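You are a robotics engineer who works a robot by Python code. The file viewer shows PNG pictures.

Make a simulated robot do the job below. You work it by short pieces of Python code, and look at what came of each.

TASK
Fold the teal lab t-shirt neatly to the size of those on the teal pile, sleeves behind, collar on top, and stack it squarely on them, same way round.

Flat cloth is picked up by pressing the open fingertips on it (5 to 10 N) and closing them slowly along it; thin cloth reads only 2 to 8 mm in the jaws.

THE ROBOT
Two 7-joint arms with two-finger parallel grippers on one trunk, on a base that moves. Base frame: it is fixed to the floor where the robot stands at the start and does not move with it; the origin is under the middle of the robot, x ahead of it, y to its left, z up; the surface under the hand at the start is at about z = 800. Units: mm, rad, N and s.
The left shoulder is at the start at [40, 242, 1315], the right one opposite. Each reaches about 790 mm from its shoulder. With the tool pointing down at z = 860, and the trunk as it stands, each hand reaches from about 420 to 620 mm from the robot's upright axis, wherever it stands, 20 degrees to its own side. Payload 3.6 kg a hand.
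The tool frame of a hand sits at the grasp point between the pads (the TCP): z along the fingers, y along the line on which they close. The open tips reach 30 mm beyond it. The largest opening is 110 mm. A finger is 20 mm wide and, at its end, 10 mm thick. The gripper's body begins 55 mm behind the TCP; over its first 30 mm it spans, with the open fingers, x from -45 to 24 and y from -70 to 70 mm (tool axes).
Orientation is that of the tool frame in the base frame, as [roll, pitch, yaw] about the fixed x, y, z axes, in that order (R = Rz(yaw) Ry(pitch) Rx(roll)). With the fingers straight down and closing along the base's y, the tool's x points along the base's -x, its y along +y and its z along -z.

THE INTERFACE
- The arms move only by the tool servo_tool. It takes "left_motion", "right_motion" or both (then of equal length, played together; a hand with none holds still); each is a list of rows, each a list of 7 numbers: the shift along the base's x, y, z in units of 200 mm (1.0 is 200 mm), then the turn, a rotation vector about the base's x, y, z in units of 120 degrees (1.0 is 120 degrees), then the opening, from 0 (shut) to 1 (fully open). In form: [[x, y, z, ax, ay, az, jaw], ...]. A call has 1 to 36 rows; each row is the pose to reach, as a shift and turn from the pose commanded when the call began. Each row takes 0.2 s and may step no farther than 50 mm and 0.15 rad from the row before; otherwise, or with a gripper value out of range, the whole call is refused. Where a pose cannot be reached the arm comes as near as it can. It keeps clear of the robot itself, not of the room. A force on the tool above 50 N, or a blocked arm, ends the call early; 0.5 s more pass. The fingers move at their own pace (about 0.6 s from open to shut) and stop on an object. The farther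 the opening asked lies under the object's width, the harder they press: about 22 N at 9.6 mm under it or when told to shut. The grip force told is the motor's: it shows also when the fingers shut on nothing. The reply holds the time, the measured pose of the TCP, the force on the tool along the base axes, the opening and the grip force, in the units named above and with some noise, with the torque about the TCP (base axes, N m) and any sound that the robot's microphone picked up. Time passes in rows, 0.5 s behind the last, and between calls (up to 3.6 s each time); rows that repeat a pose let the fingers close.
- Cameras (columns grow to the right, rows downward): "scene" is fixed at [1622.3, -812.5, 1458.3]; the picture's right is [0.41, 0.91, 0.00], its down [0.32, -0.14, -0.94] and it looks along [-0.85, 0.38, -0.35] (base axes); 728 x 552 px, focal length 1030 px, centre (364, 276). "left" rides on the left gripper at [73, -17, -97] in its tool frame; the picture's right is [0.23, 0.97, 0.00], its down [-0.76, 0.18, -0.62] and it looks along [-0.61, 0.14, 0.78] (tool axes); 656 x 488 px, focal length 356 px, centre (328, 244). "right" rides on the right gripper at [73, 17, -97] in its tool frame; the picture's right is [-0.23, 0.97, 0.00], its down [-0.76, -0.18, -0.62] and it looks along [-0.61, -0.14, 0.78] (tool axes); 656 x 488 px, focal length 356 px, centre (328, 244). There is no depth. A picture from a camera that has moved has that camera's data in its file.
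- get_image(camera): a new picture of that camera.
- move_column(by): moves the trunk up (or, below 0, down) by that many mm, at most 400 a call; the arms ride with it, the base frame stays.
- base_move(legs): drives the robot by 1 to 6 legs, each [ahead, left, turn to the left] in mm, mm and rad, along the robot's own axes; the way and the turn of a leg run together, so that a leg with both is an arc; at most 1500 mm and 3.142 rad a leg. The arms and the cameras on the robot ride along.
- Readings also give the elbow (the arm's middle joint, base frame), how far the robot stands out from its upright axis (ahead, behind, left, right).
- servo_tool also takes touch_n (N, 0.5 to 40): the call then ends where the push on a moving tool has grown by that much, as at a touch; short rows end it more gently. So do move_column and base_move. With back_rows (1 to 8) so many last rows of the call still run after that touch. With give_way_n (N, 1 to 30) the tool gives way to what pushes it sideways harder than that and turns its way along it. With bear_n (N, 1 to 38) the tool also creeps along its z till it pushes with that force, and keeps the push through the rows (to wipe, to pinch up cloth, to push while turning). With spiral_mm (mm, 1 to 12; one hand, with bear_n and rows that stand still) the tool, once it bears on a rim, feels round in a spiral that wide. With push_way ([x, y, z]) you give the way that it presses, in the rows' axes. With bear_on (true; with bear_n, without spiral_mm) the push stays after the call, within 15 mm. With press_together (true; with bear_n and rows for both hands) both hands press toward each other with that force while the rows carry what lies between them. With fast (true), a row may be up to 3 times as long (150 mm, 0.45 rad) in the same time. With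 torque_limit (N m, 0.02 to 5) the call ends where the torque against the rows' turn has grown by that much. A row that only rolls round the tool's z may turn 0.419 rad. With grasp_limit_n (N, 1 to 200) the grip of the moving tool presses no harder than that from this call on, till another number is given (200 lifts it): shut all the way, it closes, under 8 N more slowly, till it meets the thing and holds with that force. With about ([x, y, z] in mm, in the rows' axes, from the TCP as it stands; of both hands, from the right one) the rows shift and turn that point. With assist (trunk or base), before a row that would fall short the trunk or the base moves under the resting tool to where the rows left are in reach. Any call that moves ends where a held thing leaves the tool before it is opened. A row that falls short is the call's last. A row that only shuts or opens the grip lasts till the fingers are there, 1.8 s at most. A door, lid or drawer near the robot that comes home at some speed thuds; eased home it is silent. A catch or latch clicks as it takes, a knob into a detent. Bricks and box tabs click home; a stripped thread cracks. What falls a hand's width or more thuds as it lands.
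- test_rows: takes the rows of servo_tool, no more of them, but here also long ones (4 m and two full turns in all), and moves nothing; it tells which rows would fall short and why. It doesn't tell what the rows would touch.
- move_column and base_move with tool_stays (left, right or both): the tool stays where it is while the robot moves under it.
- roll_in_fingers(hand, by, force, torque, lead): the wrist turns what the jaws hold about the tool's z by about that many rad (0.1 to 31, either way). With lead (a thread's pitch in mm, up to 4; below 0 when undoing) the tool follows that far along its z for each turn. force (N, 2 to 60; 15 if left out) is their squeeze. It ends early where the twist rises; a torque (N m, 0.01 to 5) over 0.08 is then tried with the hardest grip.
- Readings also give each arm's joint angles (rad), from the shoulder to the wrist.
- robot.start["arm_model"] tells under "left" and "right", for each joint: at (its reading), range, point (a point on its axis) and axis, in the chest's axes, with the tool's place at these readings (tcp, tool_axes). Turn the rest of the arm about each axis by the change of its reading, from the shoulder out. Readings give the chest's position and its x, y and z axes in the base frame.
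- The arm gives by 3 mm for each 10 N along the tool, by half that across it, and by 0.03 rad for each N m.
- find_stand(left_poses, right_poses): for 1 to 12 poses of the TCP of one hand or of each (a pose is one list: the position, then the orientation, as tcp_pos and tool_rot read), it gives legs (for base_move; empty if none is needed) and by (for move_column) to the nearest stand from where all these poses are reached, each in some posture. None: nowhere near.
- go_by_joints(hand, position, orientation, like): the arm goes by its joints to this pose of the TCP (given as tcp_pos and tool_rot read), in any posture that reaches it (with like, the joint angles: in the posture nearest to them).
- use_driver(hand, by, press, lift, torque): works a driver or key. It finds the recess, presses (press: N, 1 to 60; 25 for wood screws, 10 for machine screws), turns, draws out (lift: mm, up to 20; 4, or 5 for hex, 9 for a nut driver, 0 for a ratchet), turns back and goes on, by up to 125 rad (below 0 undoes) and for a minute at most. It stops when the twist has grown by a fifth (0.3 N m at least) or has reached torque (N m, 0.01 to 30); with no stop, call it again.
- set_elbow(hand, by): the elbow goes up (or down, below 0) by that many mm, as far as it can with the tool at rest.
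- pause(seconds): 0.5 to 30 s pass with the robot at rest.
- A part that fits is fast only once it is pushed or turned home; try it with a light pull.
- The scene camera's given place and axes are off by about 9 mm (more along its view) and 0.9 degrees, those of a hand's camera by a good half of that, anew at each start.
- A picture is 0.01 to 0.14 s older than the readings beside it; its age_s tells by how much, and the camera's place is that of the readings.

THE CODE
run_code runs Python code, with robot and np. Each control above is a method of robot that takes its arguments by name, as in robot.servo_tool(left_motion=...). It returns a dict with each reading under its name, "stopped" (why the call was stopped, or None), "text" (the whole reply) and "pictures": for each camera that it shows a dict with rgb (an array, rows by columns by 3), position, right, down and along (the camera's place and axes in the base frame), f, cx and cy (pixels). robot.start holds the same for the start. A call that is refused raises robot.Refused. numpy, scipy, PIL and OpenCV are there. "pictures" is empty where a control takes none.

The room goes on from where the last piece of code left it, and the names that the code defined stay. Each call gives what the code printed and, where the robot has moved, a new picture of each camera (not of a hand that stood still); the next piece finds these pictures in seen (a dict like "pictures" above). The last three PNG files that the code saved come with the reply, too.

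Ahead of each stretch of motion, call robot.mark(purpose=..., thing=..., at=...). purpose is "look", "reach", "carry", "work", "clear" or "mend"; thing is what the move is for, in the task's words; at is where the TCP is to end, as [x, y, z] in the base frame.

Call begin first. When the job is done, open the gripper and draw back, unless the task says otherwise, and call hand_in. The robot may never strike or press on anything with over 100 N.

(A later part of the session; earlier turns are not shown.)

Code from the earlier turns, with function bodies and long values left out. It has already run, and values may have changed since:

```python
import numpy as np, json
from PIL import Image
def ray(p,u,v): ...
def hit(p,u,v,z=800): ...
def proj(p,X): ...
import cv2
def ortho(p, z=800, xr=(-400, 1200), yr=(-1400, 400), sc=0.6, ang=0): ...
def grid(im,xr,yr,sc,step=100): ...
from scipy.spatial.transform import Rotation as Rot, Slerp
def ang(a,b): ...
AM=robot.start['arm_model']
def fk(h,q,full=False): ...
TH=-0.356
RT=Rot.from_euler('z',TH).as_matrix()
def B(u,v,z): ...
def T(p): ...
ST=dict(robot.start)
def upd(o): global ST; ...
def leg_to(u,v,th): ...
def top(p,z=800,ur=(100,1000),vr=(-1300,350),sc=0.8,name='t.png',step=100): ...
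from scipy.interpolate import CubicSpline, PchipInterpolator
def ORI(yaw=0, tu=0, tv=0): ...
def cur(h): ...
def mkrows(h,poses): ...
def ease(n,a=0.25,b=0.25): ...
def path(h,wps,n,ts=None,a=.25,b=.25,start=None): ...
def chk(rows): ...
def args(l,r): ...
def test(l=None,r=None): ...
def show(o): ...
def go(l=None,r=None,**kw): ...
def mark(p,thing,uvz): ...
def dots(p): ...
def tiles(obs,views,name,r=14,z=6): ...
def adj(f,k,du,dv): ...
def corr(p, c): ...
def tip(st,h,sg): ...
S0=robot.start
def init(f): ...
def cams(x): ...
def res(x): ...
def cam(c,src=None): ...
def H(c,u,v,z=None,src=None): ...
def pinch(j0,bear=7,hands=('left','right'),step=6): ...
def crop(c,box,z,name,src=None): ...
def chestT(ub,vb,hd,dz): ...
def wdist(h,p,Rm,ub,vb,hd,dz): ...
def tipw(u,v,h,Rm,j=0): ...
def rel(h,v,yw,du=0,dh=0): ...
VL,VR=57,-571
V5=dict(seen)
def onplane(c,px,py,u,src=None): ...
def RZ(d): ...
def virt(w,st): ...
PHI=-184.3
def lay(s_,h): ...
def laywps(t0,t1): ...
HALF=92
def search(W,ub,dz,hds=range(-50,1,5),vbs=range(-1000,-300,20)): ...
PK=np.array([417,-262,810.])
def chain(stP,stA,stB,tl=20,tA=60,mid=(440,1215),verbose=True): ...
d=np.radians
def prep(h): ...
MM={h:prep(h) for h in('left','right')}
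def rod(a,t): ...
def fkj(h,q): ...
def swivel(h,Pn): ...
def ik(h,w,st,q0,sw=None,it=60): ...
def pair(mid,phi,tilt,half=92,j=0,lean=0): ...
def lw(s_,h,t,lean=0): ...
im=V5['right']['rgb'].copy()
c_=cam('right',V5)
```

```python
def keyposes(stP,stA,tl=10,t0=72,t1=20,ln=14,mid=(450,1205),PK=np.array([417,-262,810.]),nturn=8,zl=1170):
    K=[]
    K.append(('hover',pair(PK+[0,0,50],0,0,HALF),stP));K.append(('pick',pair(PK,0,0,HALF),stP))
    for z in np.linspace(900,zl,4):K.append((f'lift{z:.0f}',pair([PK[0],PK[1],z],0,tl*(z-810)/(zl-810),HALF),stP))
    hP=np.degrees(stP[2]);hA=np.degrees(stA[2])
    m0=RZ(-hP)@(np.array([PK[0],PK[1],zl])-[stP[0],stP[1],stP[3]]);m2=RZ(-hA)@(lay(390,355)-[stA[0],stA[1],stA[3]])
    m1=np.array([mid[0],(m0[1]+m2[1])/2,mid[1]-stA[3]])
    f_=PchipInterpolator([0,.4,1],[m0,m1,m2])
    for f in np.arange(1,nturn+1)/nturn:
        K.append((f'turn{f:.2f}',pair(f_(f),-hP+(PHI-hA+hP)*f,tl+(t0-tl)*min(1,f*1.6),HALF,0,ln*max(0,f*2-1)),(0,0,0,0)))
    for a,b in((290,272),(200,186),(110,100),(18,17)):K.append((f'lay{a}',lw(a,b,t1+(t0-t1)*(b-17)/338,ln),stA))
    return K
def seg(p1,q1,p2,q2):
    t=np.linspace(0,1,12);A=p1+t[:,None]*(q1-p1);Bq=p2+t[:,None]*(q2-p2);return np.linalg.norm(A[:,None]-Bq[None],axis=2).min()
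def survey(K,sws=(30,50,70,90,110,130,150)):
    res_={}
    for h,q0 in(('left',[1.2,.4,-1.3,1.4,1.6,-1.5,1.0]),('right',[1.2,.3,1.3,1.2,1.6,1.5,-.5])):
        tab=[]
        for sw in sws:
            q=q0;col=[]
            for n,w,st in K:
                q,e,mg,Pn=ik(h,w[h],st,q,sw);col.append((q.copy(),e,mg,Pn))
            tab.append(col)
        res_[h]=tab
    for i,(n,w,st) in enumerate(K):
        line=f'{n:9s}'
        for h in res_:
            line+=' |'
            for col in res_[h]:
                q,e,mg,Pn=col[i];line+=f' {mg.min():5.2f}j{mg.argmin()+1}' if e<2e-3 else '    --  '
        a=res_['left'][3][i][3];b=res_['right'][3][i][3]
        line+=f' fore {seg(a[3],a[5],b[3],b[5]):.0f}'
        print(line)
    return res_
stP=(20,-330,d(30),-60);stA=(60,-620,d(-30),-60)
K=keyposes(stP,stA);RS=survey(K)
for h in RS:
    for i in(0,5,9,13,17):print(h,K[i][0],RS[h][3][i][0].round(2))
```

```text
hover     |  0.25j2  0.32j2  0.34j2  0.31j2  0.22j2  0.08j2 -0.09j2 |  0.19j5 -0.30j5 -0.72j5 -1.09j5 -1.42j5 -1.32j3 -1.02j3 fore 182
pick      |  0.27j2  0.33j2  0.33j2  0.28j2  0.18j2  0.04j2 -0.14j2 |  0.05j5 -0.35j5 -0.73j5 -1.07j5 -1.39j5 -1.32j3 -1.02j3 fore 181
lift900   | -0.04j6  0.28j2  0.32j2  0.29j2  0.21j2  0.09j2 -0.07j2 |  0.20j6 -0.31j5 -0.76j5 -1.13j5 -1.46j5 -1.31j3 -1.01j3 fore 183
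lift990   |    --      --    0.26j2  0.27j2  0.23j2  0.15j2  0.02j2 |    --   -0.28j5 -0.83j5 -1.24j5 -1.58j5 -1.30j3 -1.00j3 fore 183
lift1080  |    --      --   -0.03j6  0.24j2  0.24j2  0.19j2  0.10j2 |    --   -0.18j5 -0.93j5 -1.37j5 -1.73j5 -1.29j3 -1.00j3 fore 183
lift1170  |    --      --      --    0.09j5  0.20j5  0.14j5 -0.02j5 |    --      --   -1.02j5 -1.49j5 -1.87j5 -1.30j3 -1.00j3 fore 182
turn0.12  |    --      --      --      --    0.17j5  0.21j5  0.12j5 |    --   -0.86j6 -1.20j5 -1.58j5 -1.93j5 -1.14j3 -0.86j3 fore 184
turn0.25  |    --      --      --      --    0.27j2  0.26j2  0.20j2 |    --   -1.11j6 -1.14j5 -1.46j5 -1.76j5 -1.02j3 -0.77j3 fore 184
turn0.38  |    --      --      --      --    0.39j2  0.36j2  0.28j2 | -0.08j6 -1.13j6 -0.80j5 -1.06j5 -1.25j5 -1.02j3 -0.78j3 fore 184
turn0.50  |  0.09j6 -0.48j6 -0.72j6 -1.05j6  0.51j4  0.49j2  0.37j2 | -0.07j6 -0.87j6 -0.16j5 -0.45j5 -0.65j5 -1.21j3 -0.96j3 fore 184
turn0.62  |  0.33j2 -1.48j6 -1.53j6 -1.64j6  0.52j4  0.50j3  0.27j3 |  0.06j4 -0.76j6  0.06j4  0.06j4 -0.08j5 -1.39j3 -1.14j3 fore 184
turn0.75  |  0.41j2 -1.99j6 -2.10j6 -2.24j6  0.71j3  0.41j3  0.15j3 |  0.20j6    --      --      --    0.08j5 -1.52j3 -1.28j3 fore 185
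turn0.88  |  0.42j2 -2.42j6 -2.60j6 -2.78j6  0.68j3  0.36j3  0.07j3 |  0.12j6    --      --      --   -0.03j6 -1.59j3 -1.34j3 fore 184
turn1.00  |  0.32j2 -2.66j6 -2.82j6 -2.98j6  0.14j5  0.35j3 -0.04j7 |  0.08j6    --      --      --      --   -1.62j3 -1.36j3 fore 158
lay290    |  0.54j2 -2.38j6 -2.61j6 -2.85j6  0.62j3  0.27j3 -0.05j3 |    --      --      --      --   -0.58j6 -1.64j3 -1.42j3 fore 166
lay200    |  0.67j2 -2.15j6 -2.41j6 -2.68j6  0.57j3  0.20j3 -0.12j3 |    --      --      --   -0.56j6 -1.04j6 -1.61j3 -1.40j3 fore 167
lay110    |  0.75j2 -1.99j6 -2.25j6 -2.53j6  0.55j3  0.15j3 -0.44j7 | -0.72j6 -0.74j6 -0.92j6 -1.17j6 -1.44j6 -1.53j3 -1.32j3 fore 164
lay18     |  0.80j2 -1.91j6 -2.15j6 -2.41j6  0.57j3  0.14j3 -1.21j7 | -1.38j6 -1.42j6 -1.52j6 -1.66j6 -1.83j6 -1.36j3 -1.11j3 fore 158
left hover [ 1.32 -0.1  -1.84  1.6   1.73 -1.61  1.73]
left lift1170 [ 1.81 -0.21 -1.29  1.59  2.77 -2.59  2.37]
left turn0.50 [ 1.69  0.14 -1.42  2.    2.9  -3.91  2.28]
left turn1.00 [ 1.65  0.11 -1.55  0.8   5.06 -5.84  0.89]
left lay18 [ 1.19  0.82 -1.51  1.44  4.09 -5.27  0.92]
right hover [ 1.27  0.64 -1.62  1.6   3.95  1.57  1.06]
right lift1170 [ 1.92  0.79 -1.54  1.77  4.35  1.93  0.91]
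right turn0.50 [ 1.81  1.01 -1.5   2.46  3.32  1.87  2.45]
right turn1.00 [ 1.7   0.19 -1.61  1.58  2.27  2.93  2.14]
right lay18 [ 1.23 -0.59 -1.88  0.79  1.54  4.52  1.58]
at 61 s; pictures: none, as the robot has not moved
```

```python
def wrap(q): return (np.array(q)+np.pi)%(2*np.pi)-np.pi
def ikb(h,w,st,sw,br):
    for seed in([1.3,.4,-np.radians(sw),1.4,1.6,1.3*br,0],[1.3,.4,-np.radians(sw),1.4,-1.6,1.3*br,1.5],[1.3,.4,-np.radians(sw),1.4,0,1.3*br,-1.5],[1.3,.4,-np.radians(sw),1.4,3,1.3*br,3]):
        q,e,mg,Pn=ik(h,w,st,seed,sw,40);q=wrap(q)
        if e<2e-3 and q[5]*br>0:
            rg=MM[h][5];return q,np.minimum(q-rg[:,0],rg[:,1]-q)
    return None,None
def survey(K,sws=(40,70,100,130),combos=(('left',-1),('right',-1))):
    for n,w,st in K:
        line=f'{n:9s}'
        for h,br in combos:
            line+=' |'
            for sw in sws:
                q,mg=ikb(h,w[h],st,sw,br)
                line+=f' {mg.min():5.2f}j{mg.argmin()+1}' if q is not None else '    --  '
                if sw==100:qq=q
            line+=' '+(str(qq[4:].round(1)) if qq is not None else '')
        print(line)
survey(K)
```

```text
hover     |  0.29j2  0.34j2  0.27j2  0.08j2 [ 1.8 -1.5  1.7] |  0.51j6  0.91j4  0.73j3  0.16j3 [ 1.8 -1.4 -1.2]
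pick      |  0.30j2  0.33j2  0.24j2  0.04j2 [ 1.7 -1.4  1.6] |  0.73j6  0.96j2  0.72j3  0.17j3 [ 1.7 -1.3 -1.2]
lift900   |  0.20j6  0.32j2  0.26j2  0.09j2 [ 1.9 -1.6  1.8] |  0.39j6  0.82j4  0.73j3  0.15j3 [ 1.8 -1.4 -1.2]
lift990   |    --    0.26j2  0.26j2  0.15j2 [ 2.1 -1.8  1.9] | -0.10j6  0.70j4  0.70j4  0.14j3 [ 2.  -1.5 -1.1]
lift1080  |    --   -0.03j6  0.25j2  0.19j2 [ 2.4 -2.   2. ] |    --    0.60j5  0.62j5  0.14j3 [ 2.2 -1.6 -1.1]
lift1170  |    --      --    0.18j5  0.14j5 [ 2.7 -2.3  2.2] |    --    0.34j5  0.38j5  0.15j3 [ 2.5 -1.7 -1.1]
turn0.12  |    --      --    0.05j5  0.21j5 [ 2.8 -2.7  2.1] | -0.28j6  0.57j5  0.55j5 -0.01j3 [ 2.3 -1.5 -1. ]
turn0.25  |    --      --   -0.08j6  0.26j2 [ 2.8 -2.9  2.1] |  0.26j6  0.38j4  0.38j4 -0.13j3 [ 2.  -1.2 -0.7]
turn0.38  |    --      --    0.18j6  0.36j2 [ 2.2 -2.7  1.5] |  0.18j4  0.18j4  0.18j4 -0.14j3 [ 1.6 -1.3 -0.1]
turn0.50  | -0.04j6  0.16j6  0.51j4  0.49j2 [ 1.5 -2.2  0.9] |  0.05j4  0.05j4  0.05j4  0.05j4 [ 1.3 -1.7  0.5]
turn0.62  |  0.43j2  0.52j4  0.52j4  0.50j3 [ 0.9 -1.7  0.6] |  0.06j4  0.06j4  0.06j4  0.06j4 [ 1.3 -2.3  1.1]
turn0.75  |  0.51j2  0.72j2  0.73j4  0.41j3 [ 0.7 -1.1  0.2] | -0.10j6    --    0.09j6  0.25j4 [ 1.7 -2.8  1.6]
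turn0.88  |  0.50j2  0.69j2  0.73j2  0.36j3 [ 0.8 -0.6 -0.4] |    --      --      --    0.44j3 
turn1.00  |  0.38j2  0.49j2  0.47j5  0.10j7 [ 2.4 -0.4 -2.2] |    --      --      --    0.40j6 
lay290    |  0.62j2  0.79j2  0.81j3 -0.25j5 [ 1.9 -0.5 -1.7] |    --      --      --    0.27j2 
lay200    |  0.76j2  0.97j2  0.78j3  0.20j3 [ 1.8 -0.6 -1.6] |    --      --    0.19j2  0.08j2 [ 2.  -2.6  2. ]
lay110    |  0.85j2  1.06j4  0.77j3  0.15j3 [ 1.6 -0.8 -1.6] | -0.02j2  0.04j2  0.01j2 -0.11j2 [ 1.8 -2.1  1.8]
lay18     |  0.90j2  1.07j4  0.81j3  0.14j3 [ 1.5 -0.9 -1.7] | -0.19j2 -0.17j2 -0.21j2 -0.32j2 [ 1.7 -1.7  1.6]
at 61 s; pictures: none, as the robot has not moved
```

```python
def evalst(W,st):
    dm=max(wdist(h,w[h][0],w[h][1],*st) for w in W for h in w)
    if dm>590:return None
    best=(-9,)
    for sw in(80,100,120):
        m=(9,)
        for w in W:
            q,mg=ikb('right',w['right'],st,sw,-1)
            m=min(m,(-9,) if q is None else (round(mg.min(),2),int(mg.argmin()+1),sw))
        best=max(best,m)
    return round(dm),best
for name,W in(('A50',[lw(390,355,50,10),lw(200,186,35,12)]),('A30',[lw(390,355,30,10),lw(200,186,25,12)]),('B35',[lw(200,186,35,12),lw(18,17,25,12)]),('B25',[lw(200,186,25,12),lw(18,17,20,12)])):
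    for hd in(-10,-20,-30):
        out=[]
        for vb in (range(-860,-600,40) if name[0]=='A' else range(-680,-420,40)):
            e=evalst(W,(60,vb,d(hd),-60))
            if e:out.append((vb,e[0],tuple(float(x) for x in e[1])))
        print(name,hd,out)
```

```text
A50 -10 [(-860, 557, (-9.0,)), (-820, 576, (-9.0,))]
A50 -20 [(-860, 582, (-9.0,)), (-820, 556, (-0.28, 6.0, 120.0)), (-780, 555, (-0.05, 2.0, 120.0)), (-740, 579, (0.08, 2.0, 120.0))]
A50 -30 [(-820, 582, (-0.41, 2.0, 120.0)), (-780, 560, (-0.25, 2.0, 120.0)), (-740, 540, (-0.12, 2.0, 120.0)), (-700, 562, (-0.0, 2.0, 120.0)), (-660, 589, (0.11, 2.0, 120.0))]
A30 -10 []
A30 -20 [(-860, 558, (-0.2, 2.0, 120.0)), (-820, 572, (-0.06, 2.0, 120.0))]
A30 -30 [(-860, 583, (-0.4, 2.0, 100.0)), (-820, 561, (-0.23, 2.0, 100.0)), (-780, 554, (-0.09, 2.0, 100.0)), (-740, 580, (0.04, 2.0, 100.0))]
B35 -10 [(-680, 573, (-0.07, 2.0, 100.0))]
B35 -20 [(-640, 578, (-0.15, 2.0, 100.0)), (-600, 571, (0.0, 2.0, 100.0))]
B35 -30 [(-600, 585, (-0.21, 2.0, 80.0)), (-560, 568, (-0.05, 2.0, 80.0)), (-520, 581, (0.07, 2.0, 80.0))]
B25 -10 [(-680, 583, (0.01, 2.0, 100.0))]
B25 -20 [(-680, 587, (-0.21, 2.0, 80.0)), (-640, 565, (-0.03, 2.0, 80.0)), (-600, 589, (0.11, 2.0, 80.0))]
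B25 -30 [(-600, 574, (-0.12, 2.0, 80.0)), (-560, 573, (0.01, 2.0, 80.0))]
at 61 s; pictures: none, as the robot has not moved
```

```python
from scipy.optimize import minimize
def hw(h,mid,phi,tilt,lean,half=None,j=0): return pair(mid,phi,tilt,half or HALF,j,lean)[h]
QS={'left':np.array([1.2,.5,-1.5,1.0,1.6,-.9,-1.6]),'right':np.array([1.5,-.2,-1.8,1.2,1.8,-2,1.7])}
import itertools,time
def bestfor(h,s_,hh,st,tilts,lean,sw):
    b=(-9,)
    for t in tilts:
        w=hw(h,lay(s_,hh),PHI,t,lean);dd=wdist(h,w[0],w[1],*st)
        if dd>595:continue
        if h=='left': m=(598-dd)/200;b=max(b,(round(m,2),t,round(dd)));continue
        q,e,mg,Pn=ik(h,w,st,QS[h],sw,25)
        if e<2e-3:b=max(b,(round(min(mg.min(),(598-dd)/200),2),t,round(dd),round(q[1],2),round(q[5],1)))
    return b
t0=time.time()
for hd in(-15,-22,-30,-38):
    for vb in range(-780,-480,40):
        st=(60,vb,d(hd),-60)
        R_=[bestfor('left',390,355,st,(30,50,70,85),14,0),bestfor('right',390,355,st,(0,20,40,60),10,115),bestfor('left',18,17,st,(0,15,30),14,0),bestfor('right',18,17,st,(-10,0,15),10,100)]
        m=min(x[0] for x in R_)
        if m>-.05:print(hd,vb,m,[tuple(float(y) for y in x) for x in R_])
print(time.time()-t0)
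```

```text
-15 -740 0.1 [(0.21, 85.0, 556.0), (0.4, 20.0, 434.0, 0.48, -2.1), (0.41, 15.0, 517.0), (0.1, -10.0, 540.0, -0.31, -1.2)]
-15 -700 0.09 [(0.09, 85.0, 580.0), (0.45, 20.0, 433.0, 0.56, -2.0), (0.36, 30.0, 526.0), (0.23, -10.0, 520.0, -0.18, -1.2)]
-22 -700 0.07 [(0.24, 85.0, 550.0), (0.47, 20.0, 460.0, 0.41, -2.0), (0.5, 15.0, 499.0), (0.07, -10.0, 542.0, -0.33, -1.2)]
-22 -660 0.11 [(0.11, 85.0, 576.0), (0.52, 40.0, 454.0, 0.36, -2.3), (0.45, 30.0, 507.0), (0.2, -10.0, 525.0, -0.2, -1.2)]
-30 -660 0.02 [(0.28, 85.0, 542.0), (0.57, 40.0, 485.0, 0.18, -2.3), (0.6, 30.0, 478.0), (0.02, -10.0, 550.0, -0.38, -1.2)]
-30 -620 0.14 [(0.14, 85.0, 569.0), (0.56, 40.0, 487.0, 0.25, -2.2), (0.55, 30.0, 488.0), (0.14, -10.0, 537.0, -0.27, -1.2)]
-38 -580 0.06 [(0.17, 85.0, 564.0), (0.44, 60.0, 511.0, 0.04, -2.3), (0.63, 30.0, 471.0), (0.06, -10.0, 553.0, -0.34, -1.2)]
-38 -540 0.02 [(0.02, 85.0, 594.0), (0.41, 60.0, 516.0, 0.1, -2.2), (0.56, 30.0, 486.0), (0.15, -10.0, 547.0, -0.25, -1.2)]
1.583477258682251
at 61 s; pictures: none, as the robot has not moved
```

```python
def rel2(h,u0,v,yw):
    a=[tipw(u0,v,12,ORI(yw,-4),12),tipw(u0+2,v,12.5,ORI(yw,-4),22)]
    b=path(h,[tipw(u0+26,v,18,ORI(yw,3),22),tipw(u0+33,v,42,ORI(yw,4),26),tipw(u0+15,v,85,ORI(yw,2),45),tipw(500,v+(-40 if h=='left' else 30),135,ORI(yw,0),60)],11,a=.3,b=.3,start=a[-1],ts=[0,40,70,115,170])
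    return a+b
l=rel2('left',532,VL,-90);r=rel2('right',538,VR,90)
o=test(l,r)
if 'every row' in o['text']:
    mark('clear','teal lab t-shirt',l[-1][0]);o=go(l,r)
```

```text
{'left_motion': (np.float64(27.3), np.float64(0.056)), 'right_motion': (np.float64(26.8), np.float64(0.056))}
every row is in reach
stopped: None t 67.3
left uvz [500.   18.3 964.3] z-axis [ 0.01 -0.   -1.  ] x-axis [-0.  1. -0.] F [0.2 0.1 0. ] open 58.5 grip 0.2 q [1.077, 0.733, -1.239, 1.464, 1.724, -1.772, -0.335] elbow [ 259.  178. 1193.]
right uvz [ 500.5 -540.6  965. ] z-axis [ 0. -0. -1.] x-axis [-0. -1.  0.] F [-0.1 -0.   0. ] open 58.2 grip 0.1 q [1.772, -0.412, 2.379, 1.44, 1.011, 0.998, 0.438] elbow [ 334. -388. 1337.]
chest [  21.  -251.3 1316.7] [ 0.053 -0.02   0.998] base [   4.8 -252.5    0. ] -0.001
["left joints allow a turn about the tool's z of: [2.618, -3.316]", "right joints allow a turn about the tool's z of: [2.443, -3.491]"]
at 67 s; pictures: scene, right, left
```

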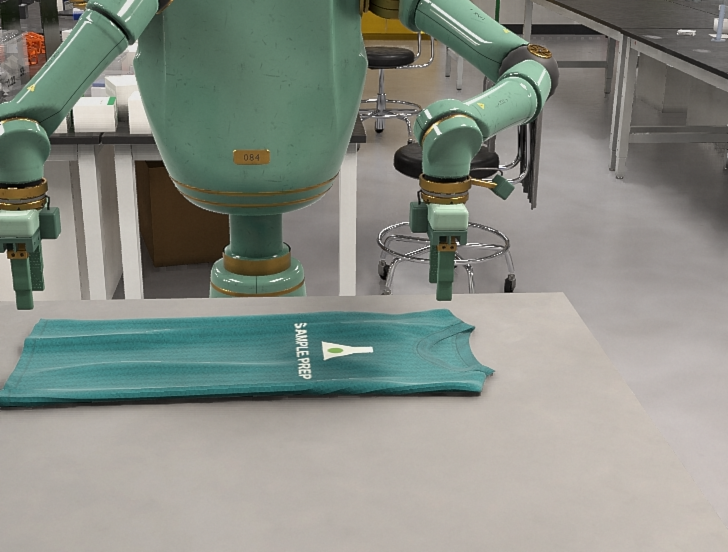

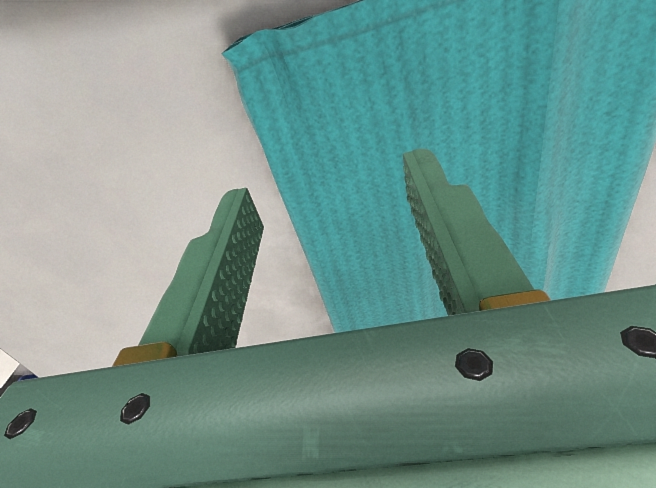

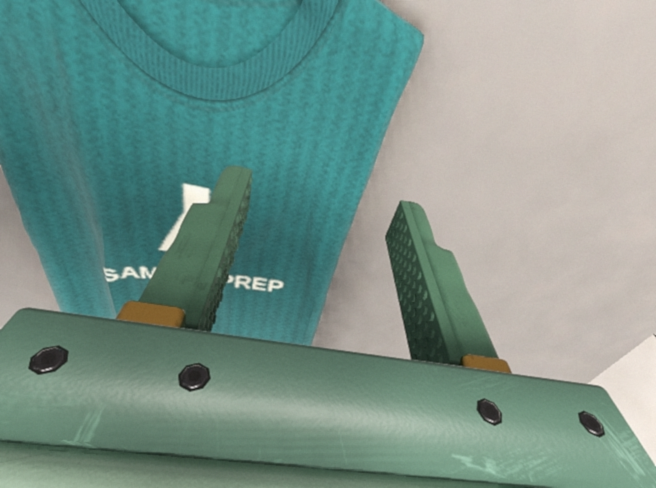

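```python
V6=dict(seen)
ims=[grid(ortho(cam(c),812,(220,620),(-650,150),1.5,TH),(220,620),(-650,150),1.5,50) for c in('scene','left','right')]
Image.fromarray(np.vstack(ims[1:])).save('a.png');Image.fromarray(ims[0]).save('b.png');crop('scene',(0,280,520,430),3,'c.png')
```

```text
at 67 s; pictures: a.png, b.png, c.png
```

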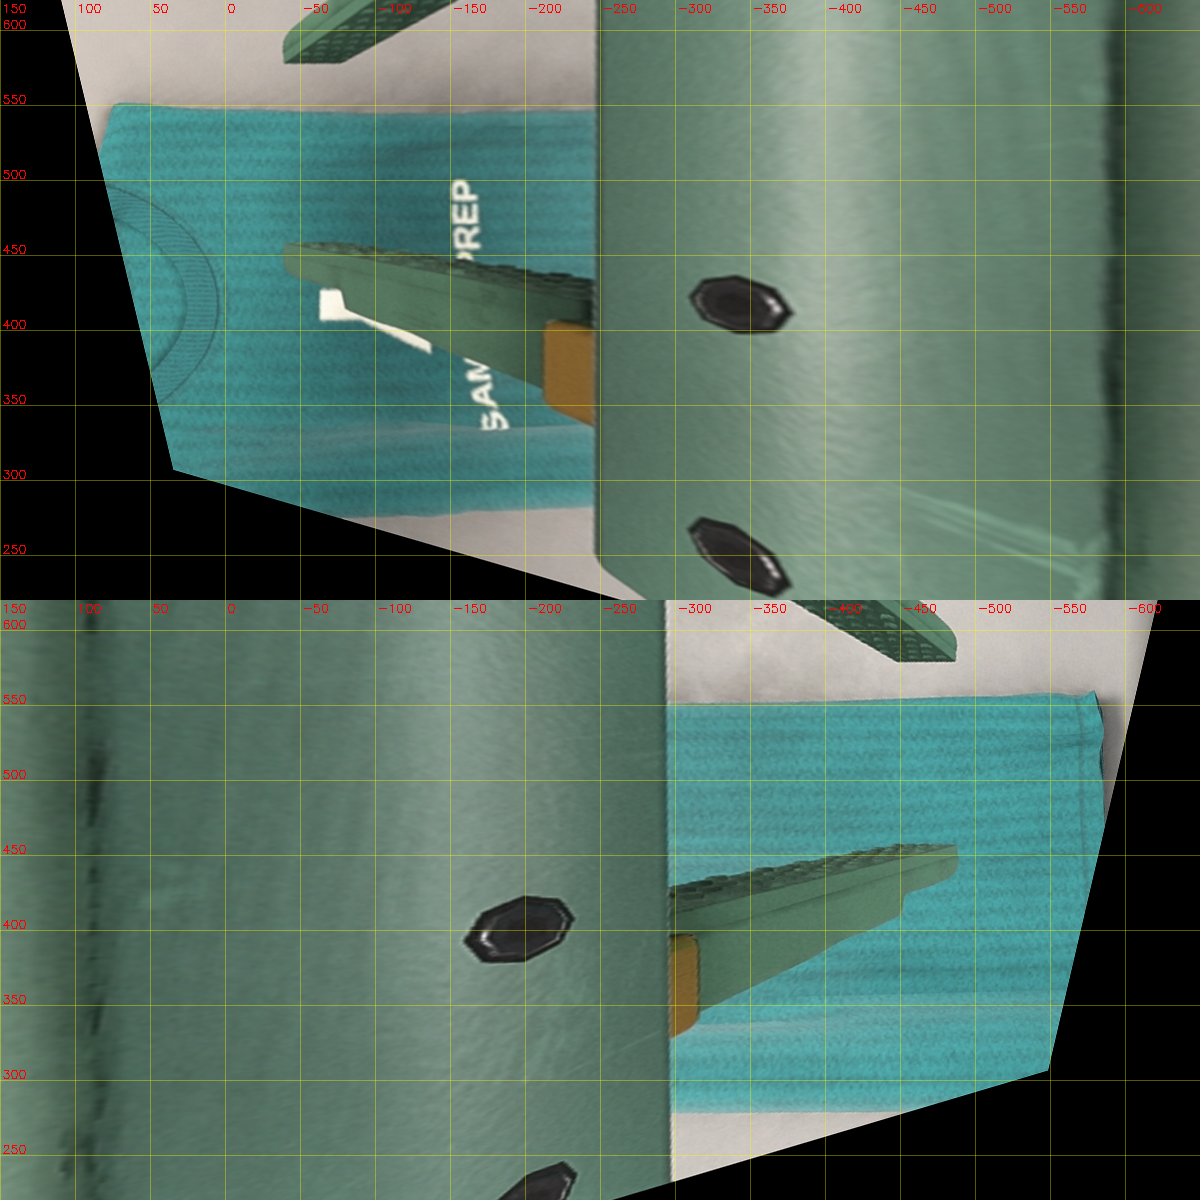

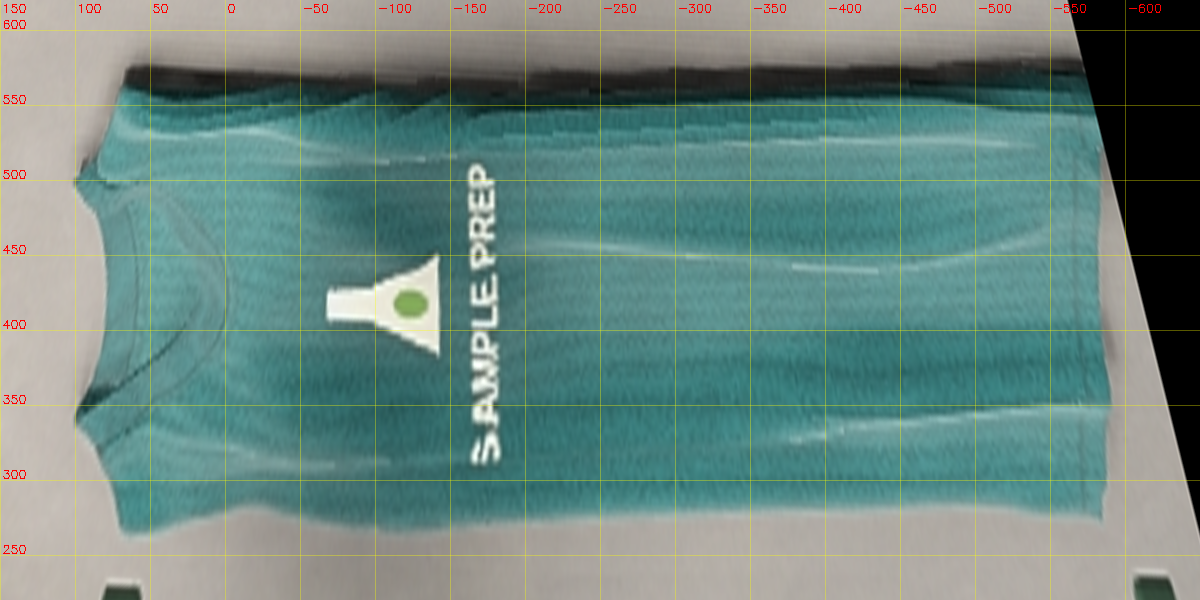

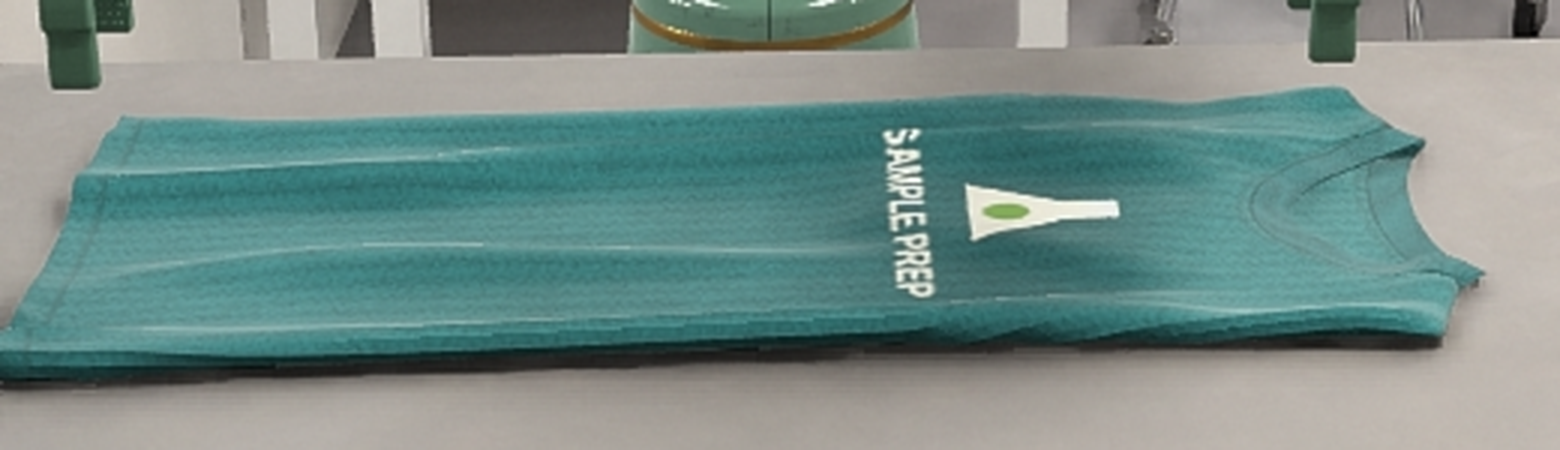

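```python
for ub,dz in((60,0),(70,0),(60,-50)):
  for hd in(-15,-20,-25,-30):
    for vb in range(-760,-540,20):
        st=(ub,vb,d(hd),dz)
        R_=[bestfor('left',385,352,st,(70,80,88),15,0),bestfor('left',18,17,st,(15,30),8,0),bestfor('right',18,17,st,(-10,0,15),8,100)]
        m=min(x[0] for x in R_)
        if m>.08:print(ub,dz,hd,vb,m,[tuple(float(y) for y in x) for x in R_])
PK=np.array([415,-262,800.])
for stP in((20,-320,d(25),0),(10,-300,d(20),0),(20,-340,d(30),0)):
  print(stP)
  for z,tl,tr,ln in((800,0,0,0),(1000,0,0,0),(1165,0,0,0),(1165,-15,10,-10)):
    line=f'{z} {tl} {ln}'
    for h,t in(('left',tl),('right',tr)):
        w=hw(h,[415,-262,z],0,t,ln);line+=f' | {wdist(h,w[0],w[1],*stP):.0f}'
        for sw in(70,90,110,130):
            q,mg=ikb(h,w,stP,sw,-1);line+=f' {mg.min():5.2f}j{mg.argmin()+1}' if q is not None else '    --  '
    print(line)
```

```text
60 0 -15 -720 0.1 [(0.15, 80.0, 568.0), (0.18, 15.0, 563.0), (0.1, -10.0, 558.0, -0.31, -1.1)]
60 0 -15 -700 0.09 [(0.09, 80.0, 580.0), (0.15, 15.0, 568.0), (0.16, -10.0, 548.0, -0.24, -1.1)]
60 0 -20 -680 0.11 [(0.13, 80.0, 571.0), (0.22, 30.0, 555.0), (0.11, -10.0, 555.0, -0.29, -1.1)]
60 0 -25 -640 0.11 [(0.11, 80.0, 577.0), (0.26, 30.0, 545.0), (0.12, -10.0, 556.0, -0.28, -1.1)]
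70 0 -15 -720 0.12 [(0.19, 80.0, 560.0), (0.22, 15.0, 554.0), (0.12, -10.0, 550.0, -0.29, -1.1)]
70 0 -15 -700 0.13 [(0.13, 80.0, 572.0), (0.2, 15.0, 559.0), (0.18, -10.0, 540.0, -0.22, -1.1)]
70 0 -20 -680 0.14 [(0.17, 80.0, 564.0), (0.26, 30.0, 546.0), (0.14, -10.0, 547.0, -0.27, -1.1)]
70 0 -20 -660 0.11 [(0.11, 80.0, 577.0), (0.24, 30.0, 550.0), (0.2, -10.0, 539.0, -0.2, -1.1)]
70 0 -25 -660 0.09 [(0.21, 80.0, 556.0), (0.33, 30.0, 532.0), (0.09, -10.0, 554.0, -0.32, -1.1)]
70 0 -25 -640 0.14 [(0.14, 80.0, 570.0), (0.31, 30.0, 537.0), (0.15, -10.0, 548.0, -0.26, -1.1)]
70 0 -30 -620 0.09 [(0.18, 80.0, 563.0), (0.37, 30.0, 524.0), (0.09, -10.0, 557.0, -0.31, -1.1)]
70 0 -30 -600 0.1 [(0.1, 80.0, 577.0), (0.34, 30.0, 530.0), (0.14, -10.0, 552.0, -0.26, -1.1)]
60 -50 -15 -720 0.15 [(0.17, 88.0, 564.0), (0.27, 15.0, 544.0), (0.15, -10.0, 539.0, -0.26, -1.2)]
60 -50 -15 -700 0.11 [(0.11, 88.0, 576.0), (0.25, 15.0, 549.0), (0.21, -10.0, 529.0, -0.19, -1.2)]
60 -50 -20 -700 0.1 [(0.22, 88.0, 555.0), (0.35, 15.0, 529.0), (0.1, -10.0, 545.0, -0.3, -1.2)]
60 -50 -20 -680 0.15 [(0.15, 88.0, 567.0), (0.32, 30.0, 534.0), (0.16, -10.0, 536.0, -0.24, -1.2)]
60 -50 -20 -660 0.09 [(0.09, 88.0, 580.0), (0.3, 30.0, 538.0), (0.22, -10.0, 528.0, -0.18, -1.2)]
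60 -50 -25 -660 0.11 [(0.19, 88.0, 559.0), (0.4, 30.0, 519.0), (0.11, -10.0, 544.0, -0.29, -1.2)]
60 -50 -25 -640 0.13 [(0.13, 88.0, 573.0), (0.37, 30.0, 523.0), (0.17, -10.0, 537.0, -0.23, -1.2)]
60 -50 -30 -620 0.11 [(0.16, 88.0, 565.0), (0.44, 30.0, 510.0), (0.11, -10.0, 547.0, -0.29, -1.2)]
60 -50 -30 -600 0.09 [(0.09, 88.0, 580.0), (0.41, 30.0, 516.0), (0.17, -10.0, 542.0, -0.24, -1.2)]
(20, -320, np.float64(0.4363323129985824), 0)
800 0 0 | 507  0.35j2  0.29j2  0.18j2  0.03j2 | 529  0.79j2  0.81j2  0.52j3  0.18j3
1000 0 0 | 424  0.39j2  0.38j2  0.32j2  0.20j2 | 449  0.76j6  0.86j4  0.56j3  0.21j3
1165 0 0 | 420  0.23j6  0.38j2  0.39j2  0.34j5 | 445  0.32j6  0.47j5  0.43j5  0.28j3
1165 -15 -10 | 362  0.46j4  0.46j4  0.46j4  0.46j4 | 392  0.59j4  0.59j4  0.59j4  0.22j3
(10, -300, np.float64(0.3490658503988659), 0)
800 0 0 | 509  0.36j2  0.30j2  0.20j2  0.05j2 | 543  0.71j2  0.72j2  0.52j3  0.19j3
1000 0 0 | 426  0.41j2  0.40j2  0.34j2  0.22j2 | 467  0.78j6  0.92j5  0.57j3  0.23j3
1165 0 0 | 422  0.23j6  0.40j2  0.41j2  0.34j5 | 463  0.34j6  0.48j5  0.42j5  0.27j5
1165 -15 -10 | 361  0.46j4  0.46j4  0.46j4  0.46j4 | 410  0.65j6  0.67j4  0.63j3  0.26j3
(20, -340, np.float64(0.5235987755982988), 0)
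800 0 0 | 514  0.32j2  0.26j2  0.16j2  0.01j2 | 521  0.85j2  0.87j2  0.53j3  0.18j3
1000 0 0 | 432  0.37j2  0.36j2  0.29j2  0.18j2 | 440  0.76j6  0.81j4  0.54j3  0.18j3
1165 0 0 | 427  0.24j6  0.35j2  0.37j2  0.32j2 | 436  0.31j6  0.47j5  0.43j5  0.23j3
1165 -15 -10 | 373  0.49j2  0.51j4  0.51j4  0.51j2 | 382  0.55j4  0.55j4  0.55j4  0.17j3
at 67 s; pictures: none, as the robot has not moved
```

```python
mark('reach','teal lab t-shirt',(507,-262,945))
o=upd(robot.base_move(legs=[leg_to(10,-300,TH+d(20))]));show(o)
def stand():
    x,y,h=ST['robot x, y, heading'];p=T([x,y,0]);return (p[0],p[1],h-TH,ST['chest position'][2]-1315)
w=hw('right',[415,-262,915],0,0,0)
q,mg=ikb('right',w,stand(),90,-1);print(q.round(2),mg.round(2))
try:
    o=upd(robot.go_by_joints(hand='right',position=list(map(float,RT@w[0])),orientation=list(map(float,Rot.from_matrix(RT@w[1]).as_euler('xyz'))),like=list(map(float,q))));show(o)
except robot.Refused as e:print('refused',e)
```

```text
stopped: None t 69.0
left uvz [383.4 123.6 964.4] z-axis [ 0.01  0.   -1.  ] x-axis [-0.34  0.94 -0.  ] F [ 0.  -0.1  0.2] open 58.5 grip 0.1 q [1.077, 0.733, -1.239, 1.466, 1.726, -1.772, -0.333] elbow [ 103.  193. 1193.]
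right uvz [ 574.1 -401.3  965. ] z-axis [ 0. -0. -1.] x-axis [ 0.34 -0.94  0.  ] F [ 0.1 -0.1 -0.1] open 58.2 grip 0.1 q [1.772, -0.412, 2.379, 1.442, 1.011, 0.998, 0.438] elbow [ 365. -313. 1337.]
chest [  24.3 -292.1 1316.5] [ 0.057 -0.001  0.998] base [   6.6 -295.7    0. ] 0.341
[ 1.29  0.46 -1.65  1.42  1.76 -1.56 -1.34] [1.67 0.86 0.92 1.1  1.1  1.31 1.66]
stopped: None t 78.0
left uvz [383.4 123.9 964.4] z-axis [ 0.01  0.   -1.  ] x-axis [-0.34  0.94 -0.  ] F [ 0.1 -0.1  0.2] open 58.5 grip 0.1 q [1.077, 0.733, -1.239, 1.464, 1.724, -1.772, -0.333] elbow [ 103.  193. 1193.]
right uvz [ 507.9 -262.3  944.9] z-axis [-0.  0. -1.] x-axis [ 1.  0. -0.] F [ 0.   0.  -0.1] open 58.2 grip 0.0 q [1.271, 0.464, -1.614, 1.426, 1.747, -1.578, -1.33] elbow [ 419. -528. 1213.]
chest [  24.2 -291.9 1316.7] [ 0.057 -0.001  0.998] base [   6.6 -295.7    0. ] 0.341
at 78 s; pictures: scene, right, left
```

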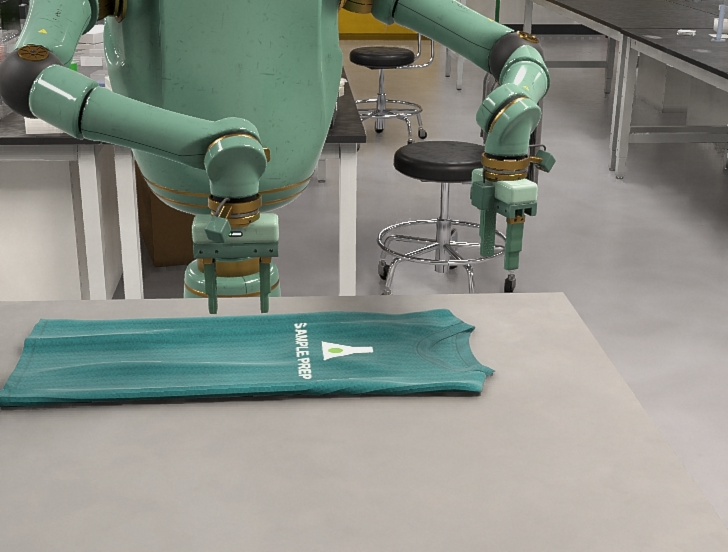

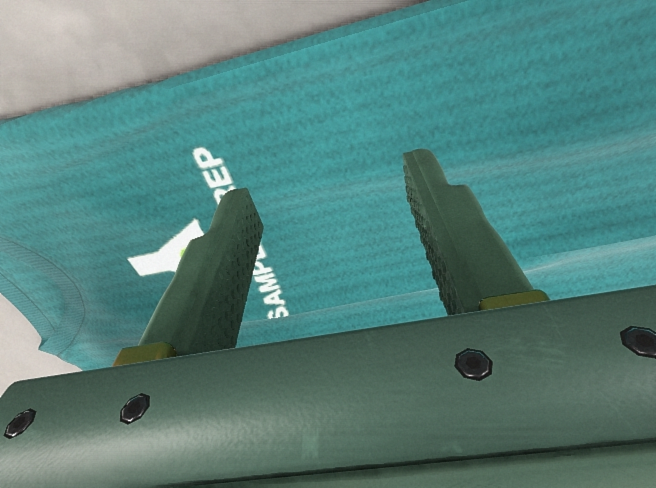

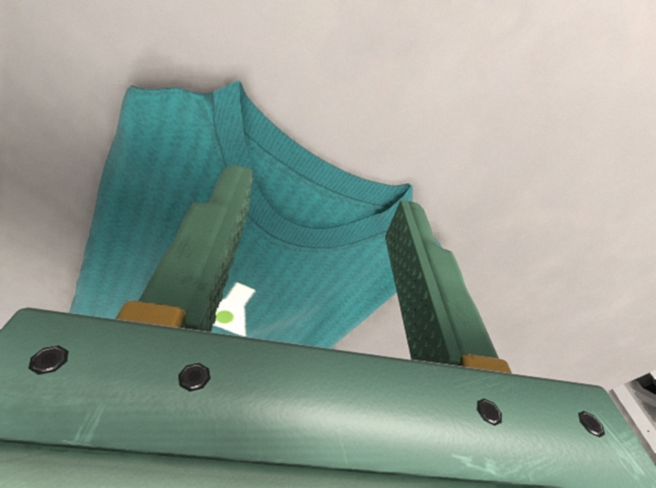

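```python
def virt(w,st):
    c,Rc=chestT(*st);c0,R0=chestT(*stand());M=R0@Rc.T
    return (c0+M@(w[0]-c),M@w[1],w[2])
def two(mid,phi,tl,tr,ll=0,lr=0,j=0): return {'left':hw('left',mid,phi,tl,ll,None,j),'right':hw('right',mid,phi,tr,lr,None,j)}
def rel_mid(p,st): return Rot.from_euler('z',-st[2]).as_matrix()@(np.array(p,float)-[st[0],st[1],st[3]])
LAY=[(385,352),(345,322),(290,272),(200,186),(120,110),(60,53),(18,17)]
def layposes(TL=(80,25),TR=(30,-5),LL=(15,8),LR=(10,8)):
    out=[]
    for a,b in LAY:
        f=(b-17)/335;g=lambda X:X[1]+(X[0]-X[1])*f
        out.append(two(lay(a,b),PHI,g(TL),g(TR),g(LL),g(LR)))
    return out
def turnposes(stP,stA,n,TL=80,TR=30,LL=15,LR=10,xm=470,tm=30,zl=1165):
    m0=rel_mid([415,-262,zl],stP);m2=rel_mid(lay(385,365),stA);p0=-np.degrees(stP[2]);p2=PHI-np.degrees(stA[2])
    f_=PchipInterpolator([0,.5,1],[np.r_[m0,0,0,0,0],np.r_[xm,(m0[1]+m2[1])/2,1210,tm,tm,0,0],np.r_[m2,TL,TR,LL,LR]])
    return [two(f_(f)[:3],p0+(p2-p0)*f,*f_(f)[3:]) for f in np.arange(1,n+1)/n]
def chain(stA,first=True,lp={},tp={}):
    stP=stand();seq=[]
    def add(w,st): seq.append({h:virt(w[h],st) for h in w})
    if first:
        add({'left':tipw(335,-130,110,ORI(-25)),'right':hw('right',[415,-262,880],0,0,0)},stP)
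        add(two([415,-262,850],0,0,0),stP);add(two([415,-262,803],0,0,0),stP)
    for z in(880,960,1040,1110,1165): add(two([415,-262,z],0,0,0),stP)
    for w in turnposes(stP,stA,12,**tp):add(w,(0,0,0,0))
    for w in layposes(**lp):add(w,stA)
    try:o=robot.test_rows(**args([q['left'] for q in seq],[q['right'] for q in seq]));print(len(seq),o['text'][:1500])
    except robot.Refused as e:print('refused',e)
stA=(62,-675,d(-20),0)
chain(stA)
top(cam('right'),812,(220,620),(-550,150),1.5,'a.png',50);top(cam('left'),812,(220,620),(-550,150),1.5,'b.png',50)
```

```text
27 every row is in reach
at 78 s; pictures: scene, a.png, b.png
```

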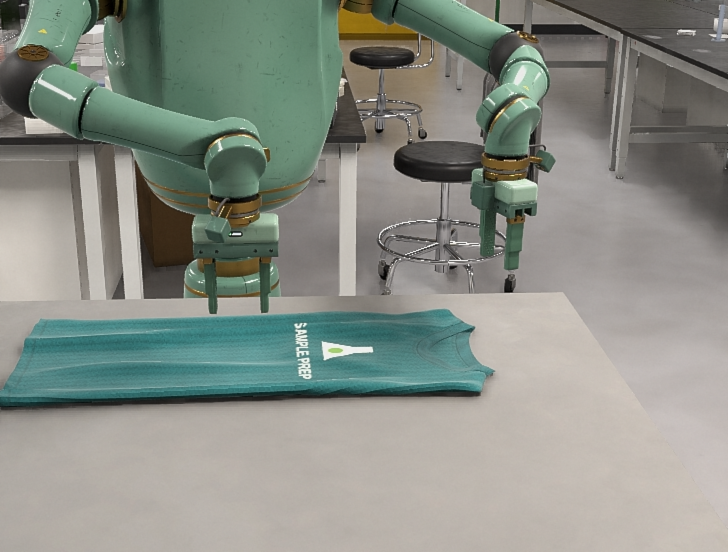

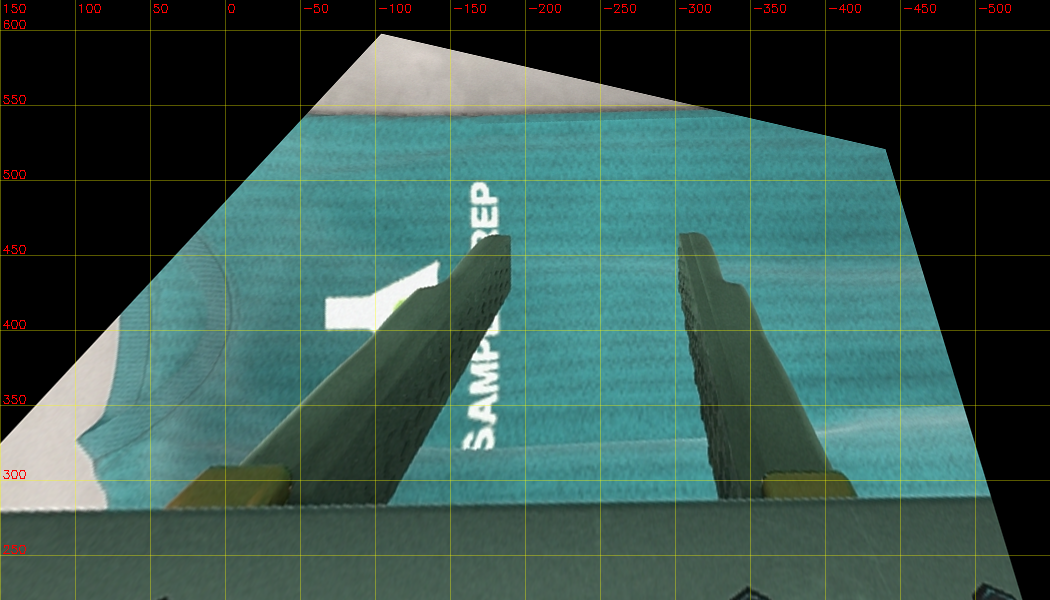

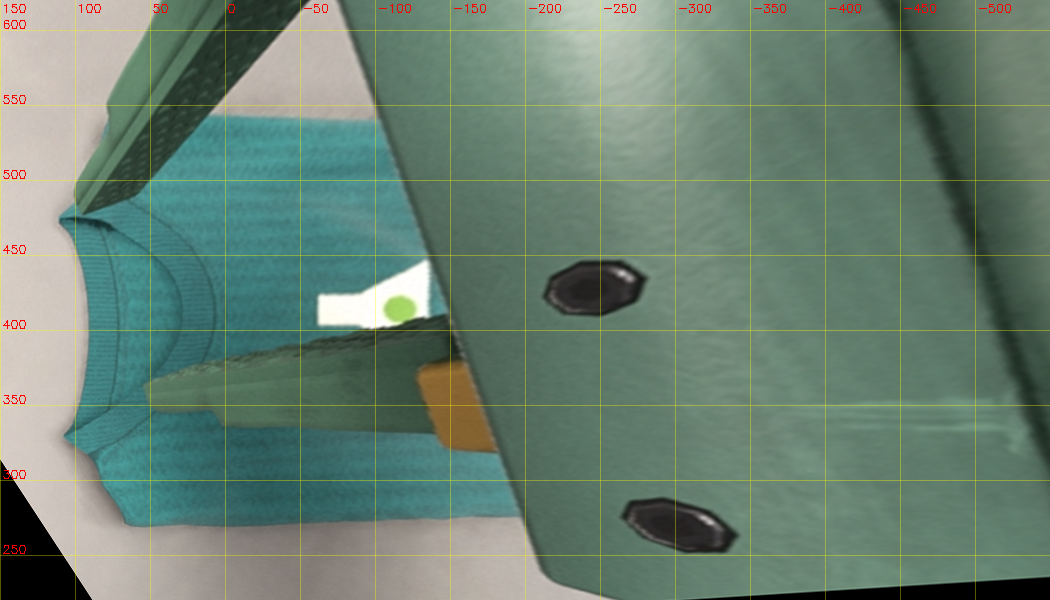

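```python
PKu,PKv=412,-265
w=two([PKu,PKv,830],0,0,0,j=64)
l=path('left',[tipw(335,-130,115,ORI(-22),64),tipw(321,-255,65,ORI(-2),64),w['left']],14,a=.25,b=.35)
r=path('right',[w['right']],14)
o=test(l,r)
if 'every row' in o['text']:
    mark('reach','teal lab t-shirt',l[-1][0]);o=go(l,r)
```

```text
{'left_motion': (np.float64(45.9), np.float64(0.124)), 'right_motion': (np.float64(7.4), np.float64(0.0))}
every row is in reach
stopped: None t 81.2
left uvz [ 320.  -265.8  859.3] z-axis [-0.  0. -1.] x-axis [-1. -0.  0.] F [0.  0.  0.1] open 64.5 grip 0.1 q [0.897, -0.021, -1.634, 1.426, 1.384, -1.735, 1.709] elbow [ 191.  -14. 1106.]
right uvz [ 503.8 -264.8  860. ] z-axis [ 0.   -0.01 -1.  ] x-axis [ 1. -0.  0.] F [0. 0. 0.] open 64.2 grip 0.1 q [1.117, 0.379, -1.627, 1.223, 1.585, -1.417, -1.454] elbow [ 401. -508. 1167.]
chest [  24.5 -292.1 1316.1] [ 0.057 -0.001  0.998] base [   6.6 -295.7    0. ] 0.341
["left joints allow a turn about the tool's z of: [4.712, -1.396]", "right joints allow a turn about the tool's z of: [4.363, -1.396]"]
at 81 s; pictures: scene, right, left
```

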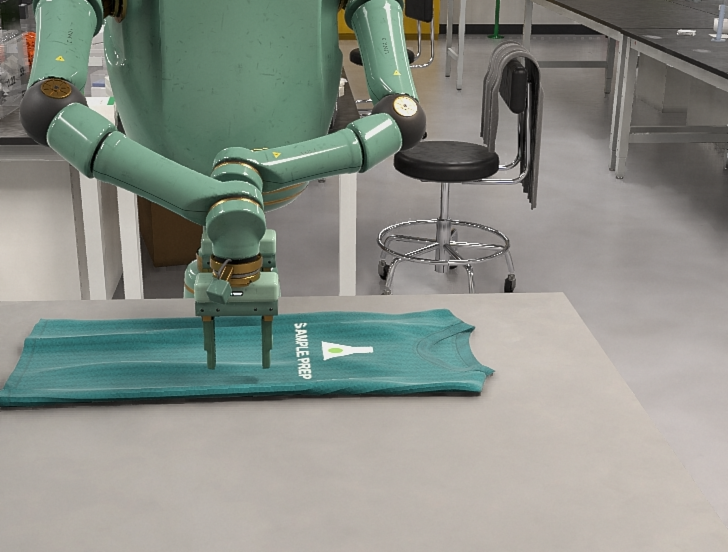

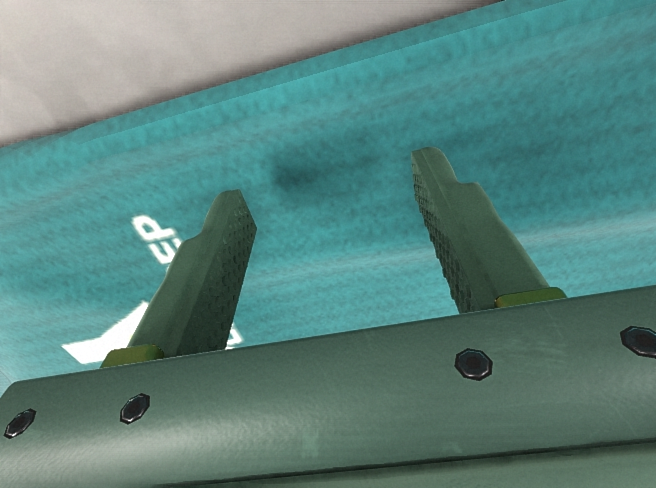

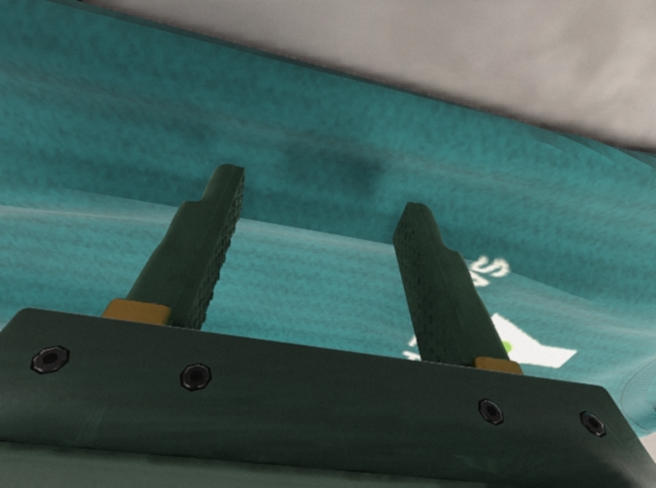

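```python
print('edges',H('left',330,70,808),H('right',300,63,808))
mark('reach','teal lab t-shirt',(320,-265,833))
zs=[851,843,838,836,836,836,836]
l=[((320,-265,z),ORI(0),64) for z in zs];r=[((504,-265,z+1),ORI(180),64) for z in zs]
o=go(l,r,bear_n=8)
V7=dict(seen)
ok=all(ST[h+'_contact_force'][2]>5 for h in('left','right'))
if ok:
    mark('work','teal lab t-shirt',(320,-265,833));o=pinch(64,8,step=7)
```

```text
edges [ 275.3 -273.7  808. ] [ 544.1 -263.3  808. ]
stopped: None t 82.9
left uvz [ 319.9 -265.   830.9] z-axis [ 0.  0. -1.] x-axis [-1.  0. -0.] F [0.1 1.4 7. ] open 64.5 grip 0.0 q [0.852, -0.038, -1.646, 1.33, 1.309, -1.651, 1.628] elbow [ 182.  -22. 1096.]
right uvz [ 503.6 -264.1  832.5] z-axis [ 0.  0. -1.] x-axis [1. 0. 0.] F [ 0.1 -0.8  9.6] open 64.2 grip 0.0 q [1.065, 0.339, -1.616, 1.122, 1.541, -1.347, -1.538] elbow [ 391. -498. 1152.]
chest [  23.6 -291.8 1316.1] [ 0.056 -0.     0.998] base [   6.6 -295.7    0. ] 0.341
["left joints allow a turn about the tool's z of: [4.538, -1.571]", "right joints allow a turn about the tool's z of: [4.538, -1.396]"]
stopped: None t 85.5
left uvz [ 320.2 -264.9  831.4] z-axis [ 0.01 -0.   -1.  ] x-axis [-1.    0.01 -0.01] F [ 1.4 -0.4  5.8] open 8.8 grip 16.0 q [0.85, -0.033, -1.642, 1.337, 1.304, -1.644, 1.62] elbow [ 182.  -21. 1096.]
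right uvz [ 503.9 -263.7  833.7] z-axis [ 0.    0.01 -1.  ] x-axis [1. 0. 0.] F [ 0.2 -0.9 10.4] open 8.6 grip 17.4 q [1.063, 0.342, -1.611, 1.126, 1.539, -1.342, -1.536] elbow [ 392. -500. 1152.]
chest [  23.5 -292.  1316.2] [ 0.056 -0.001  0.998] base [   6.6 -295.7    0. ] 0.341
["left joints allow a turn about the tool's z of: [4.538, -1.571]", "right joints allow a turn about the tool's z of: [4.538, -1.396]"]
at 85 s; pictures: scene, right, left
```

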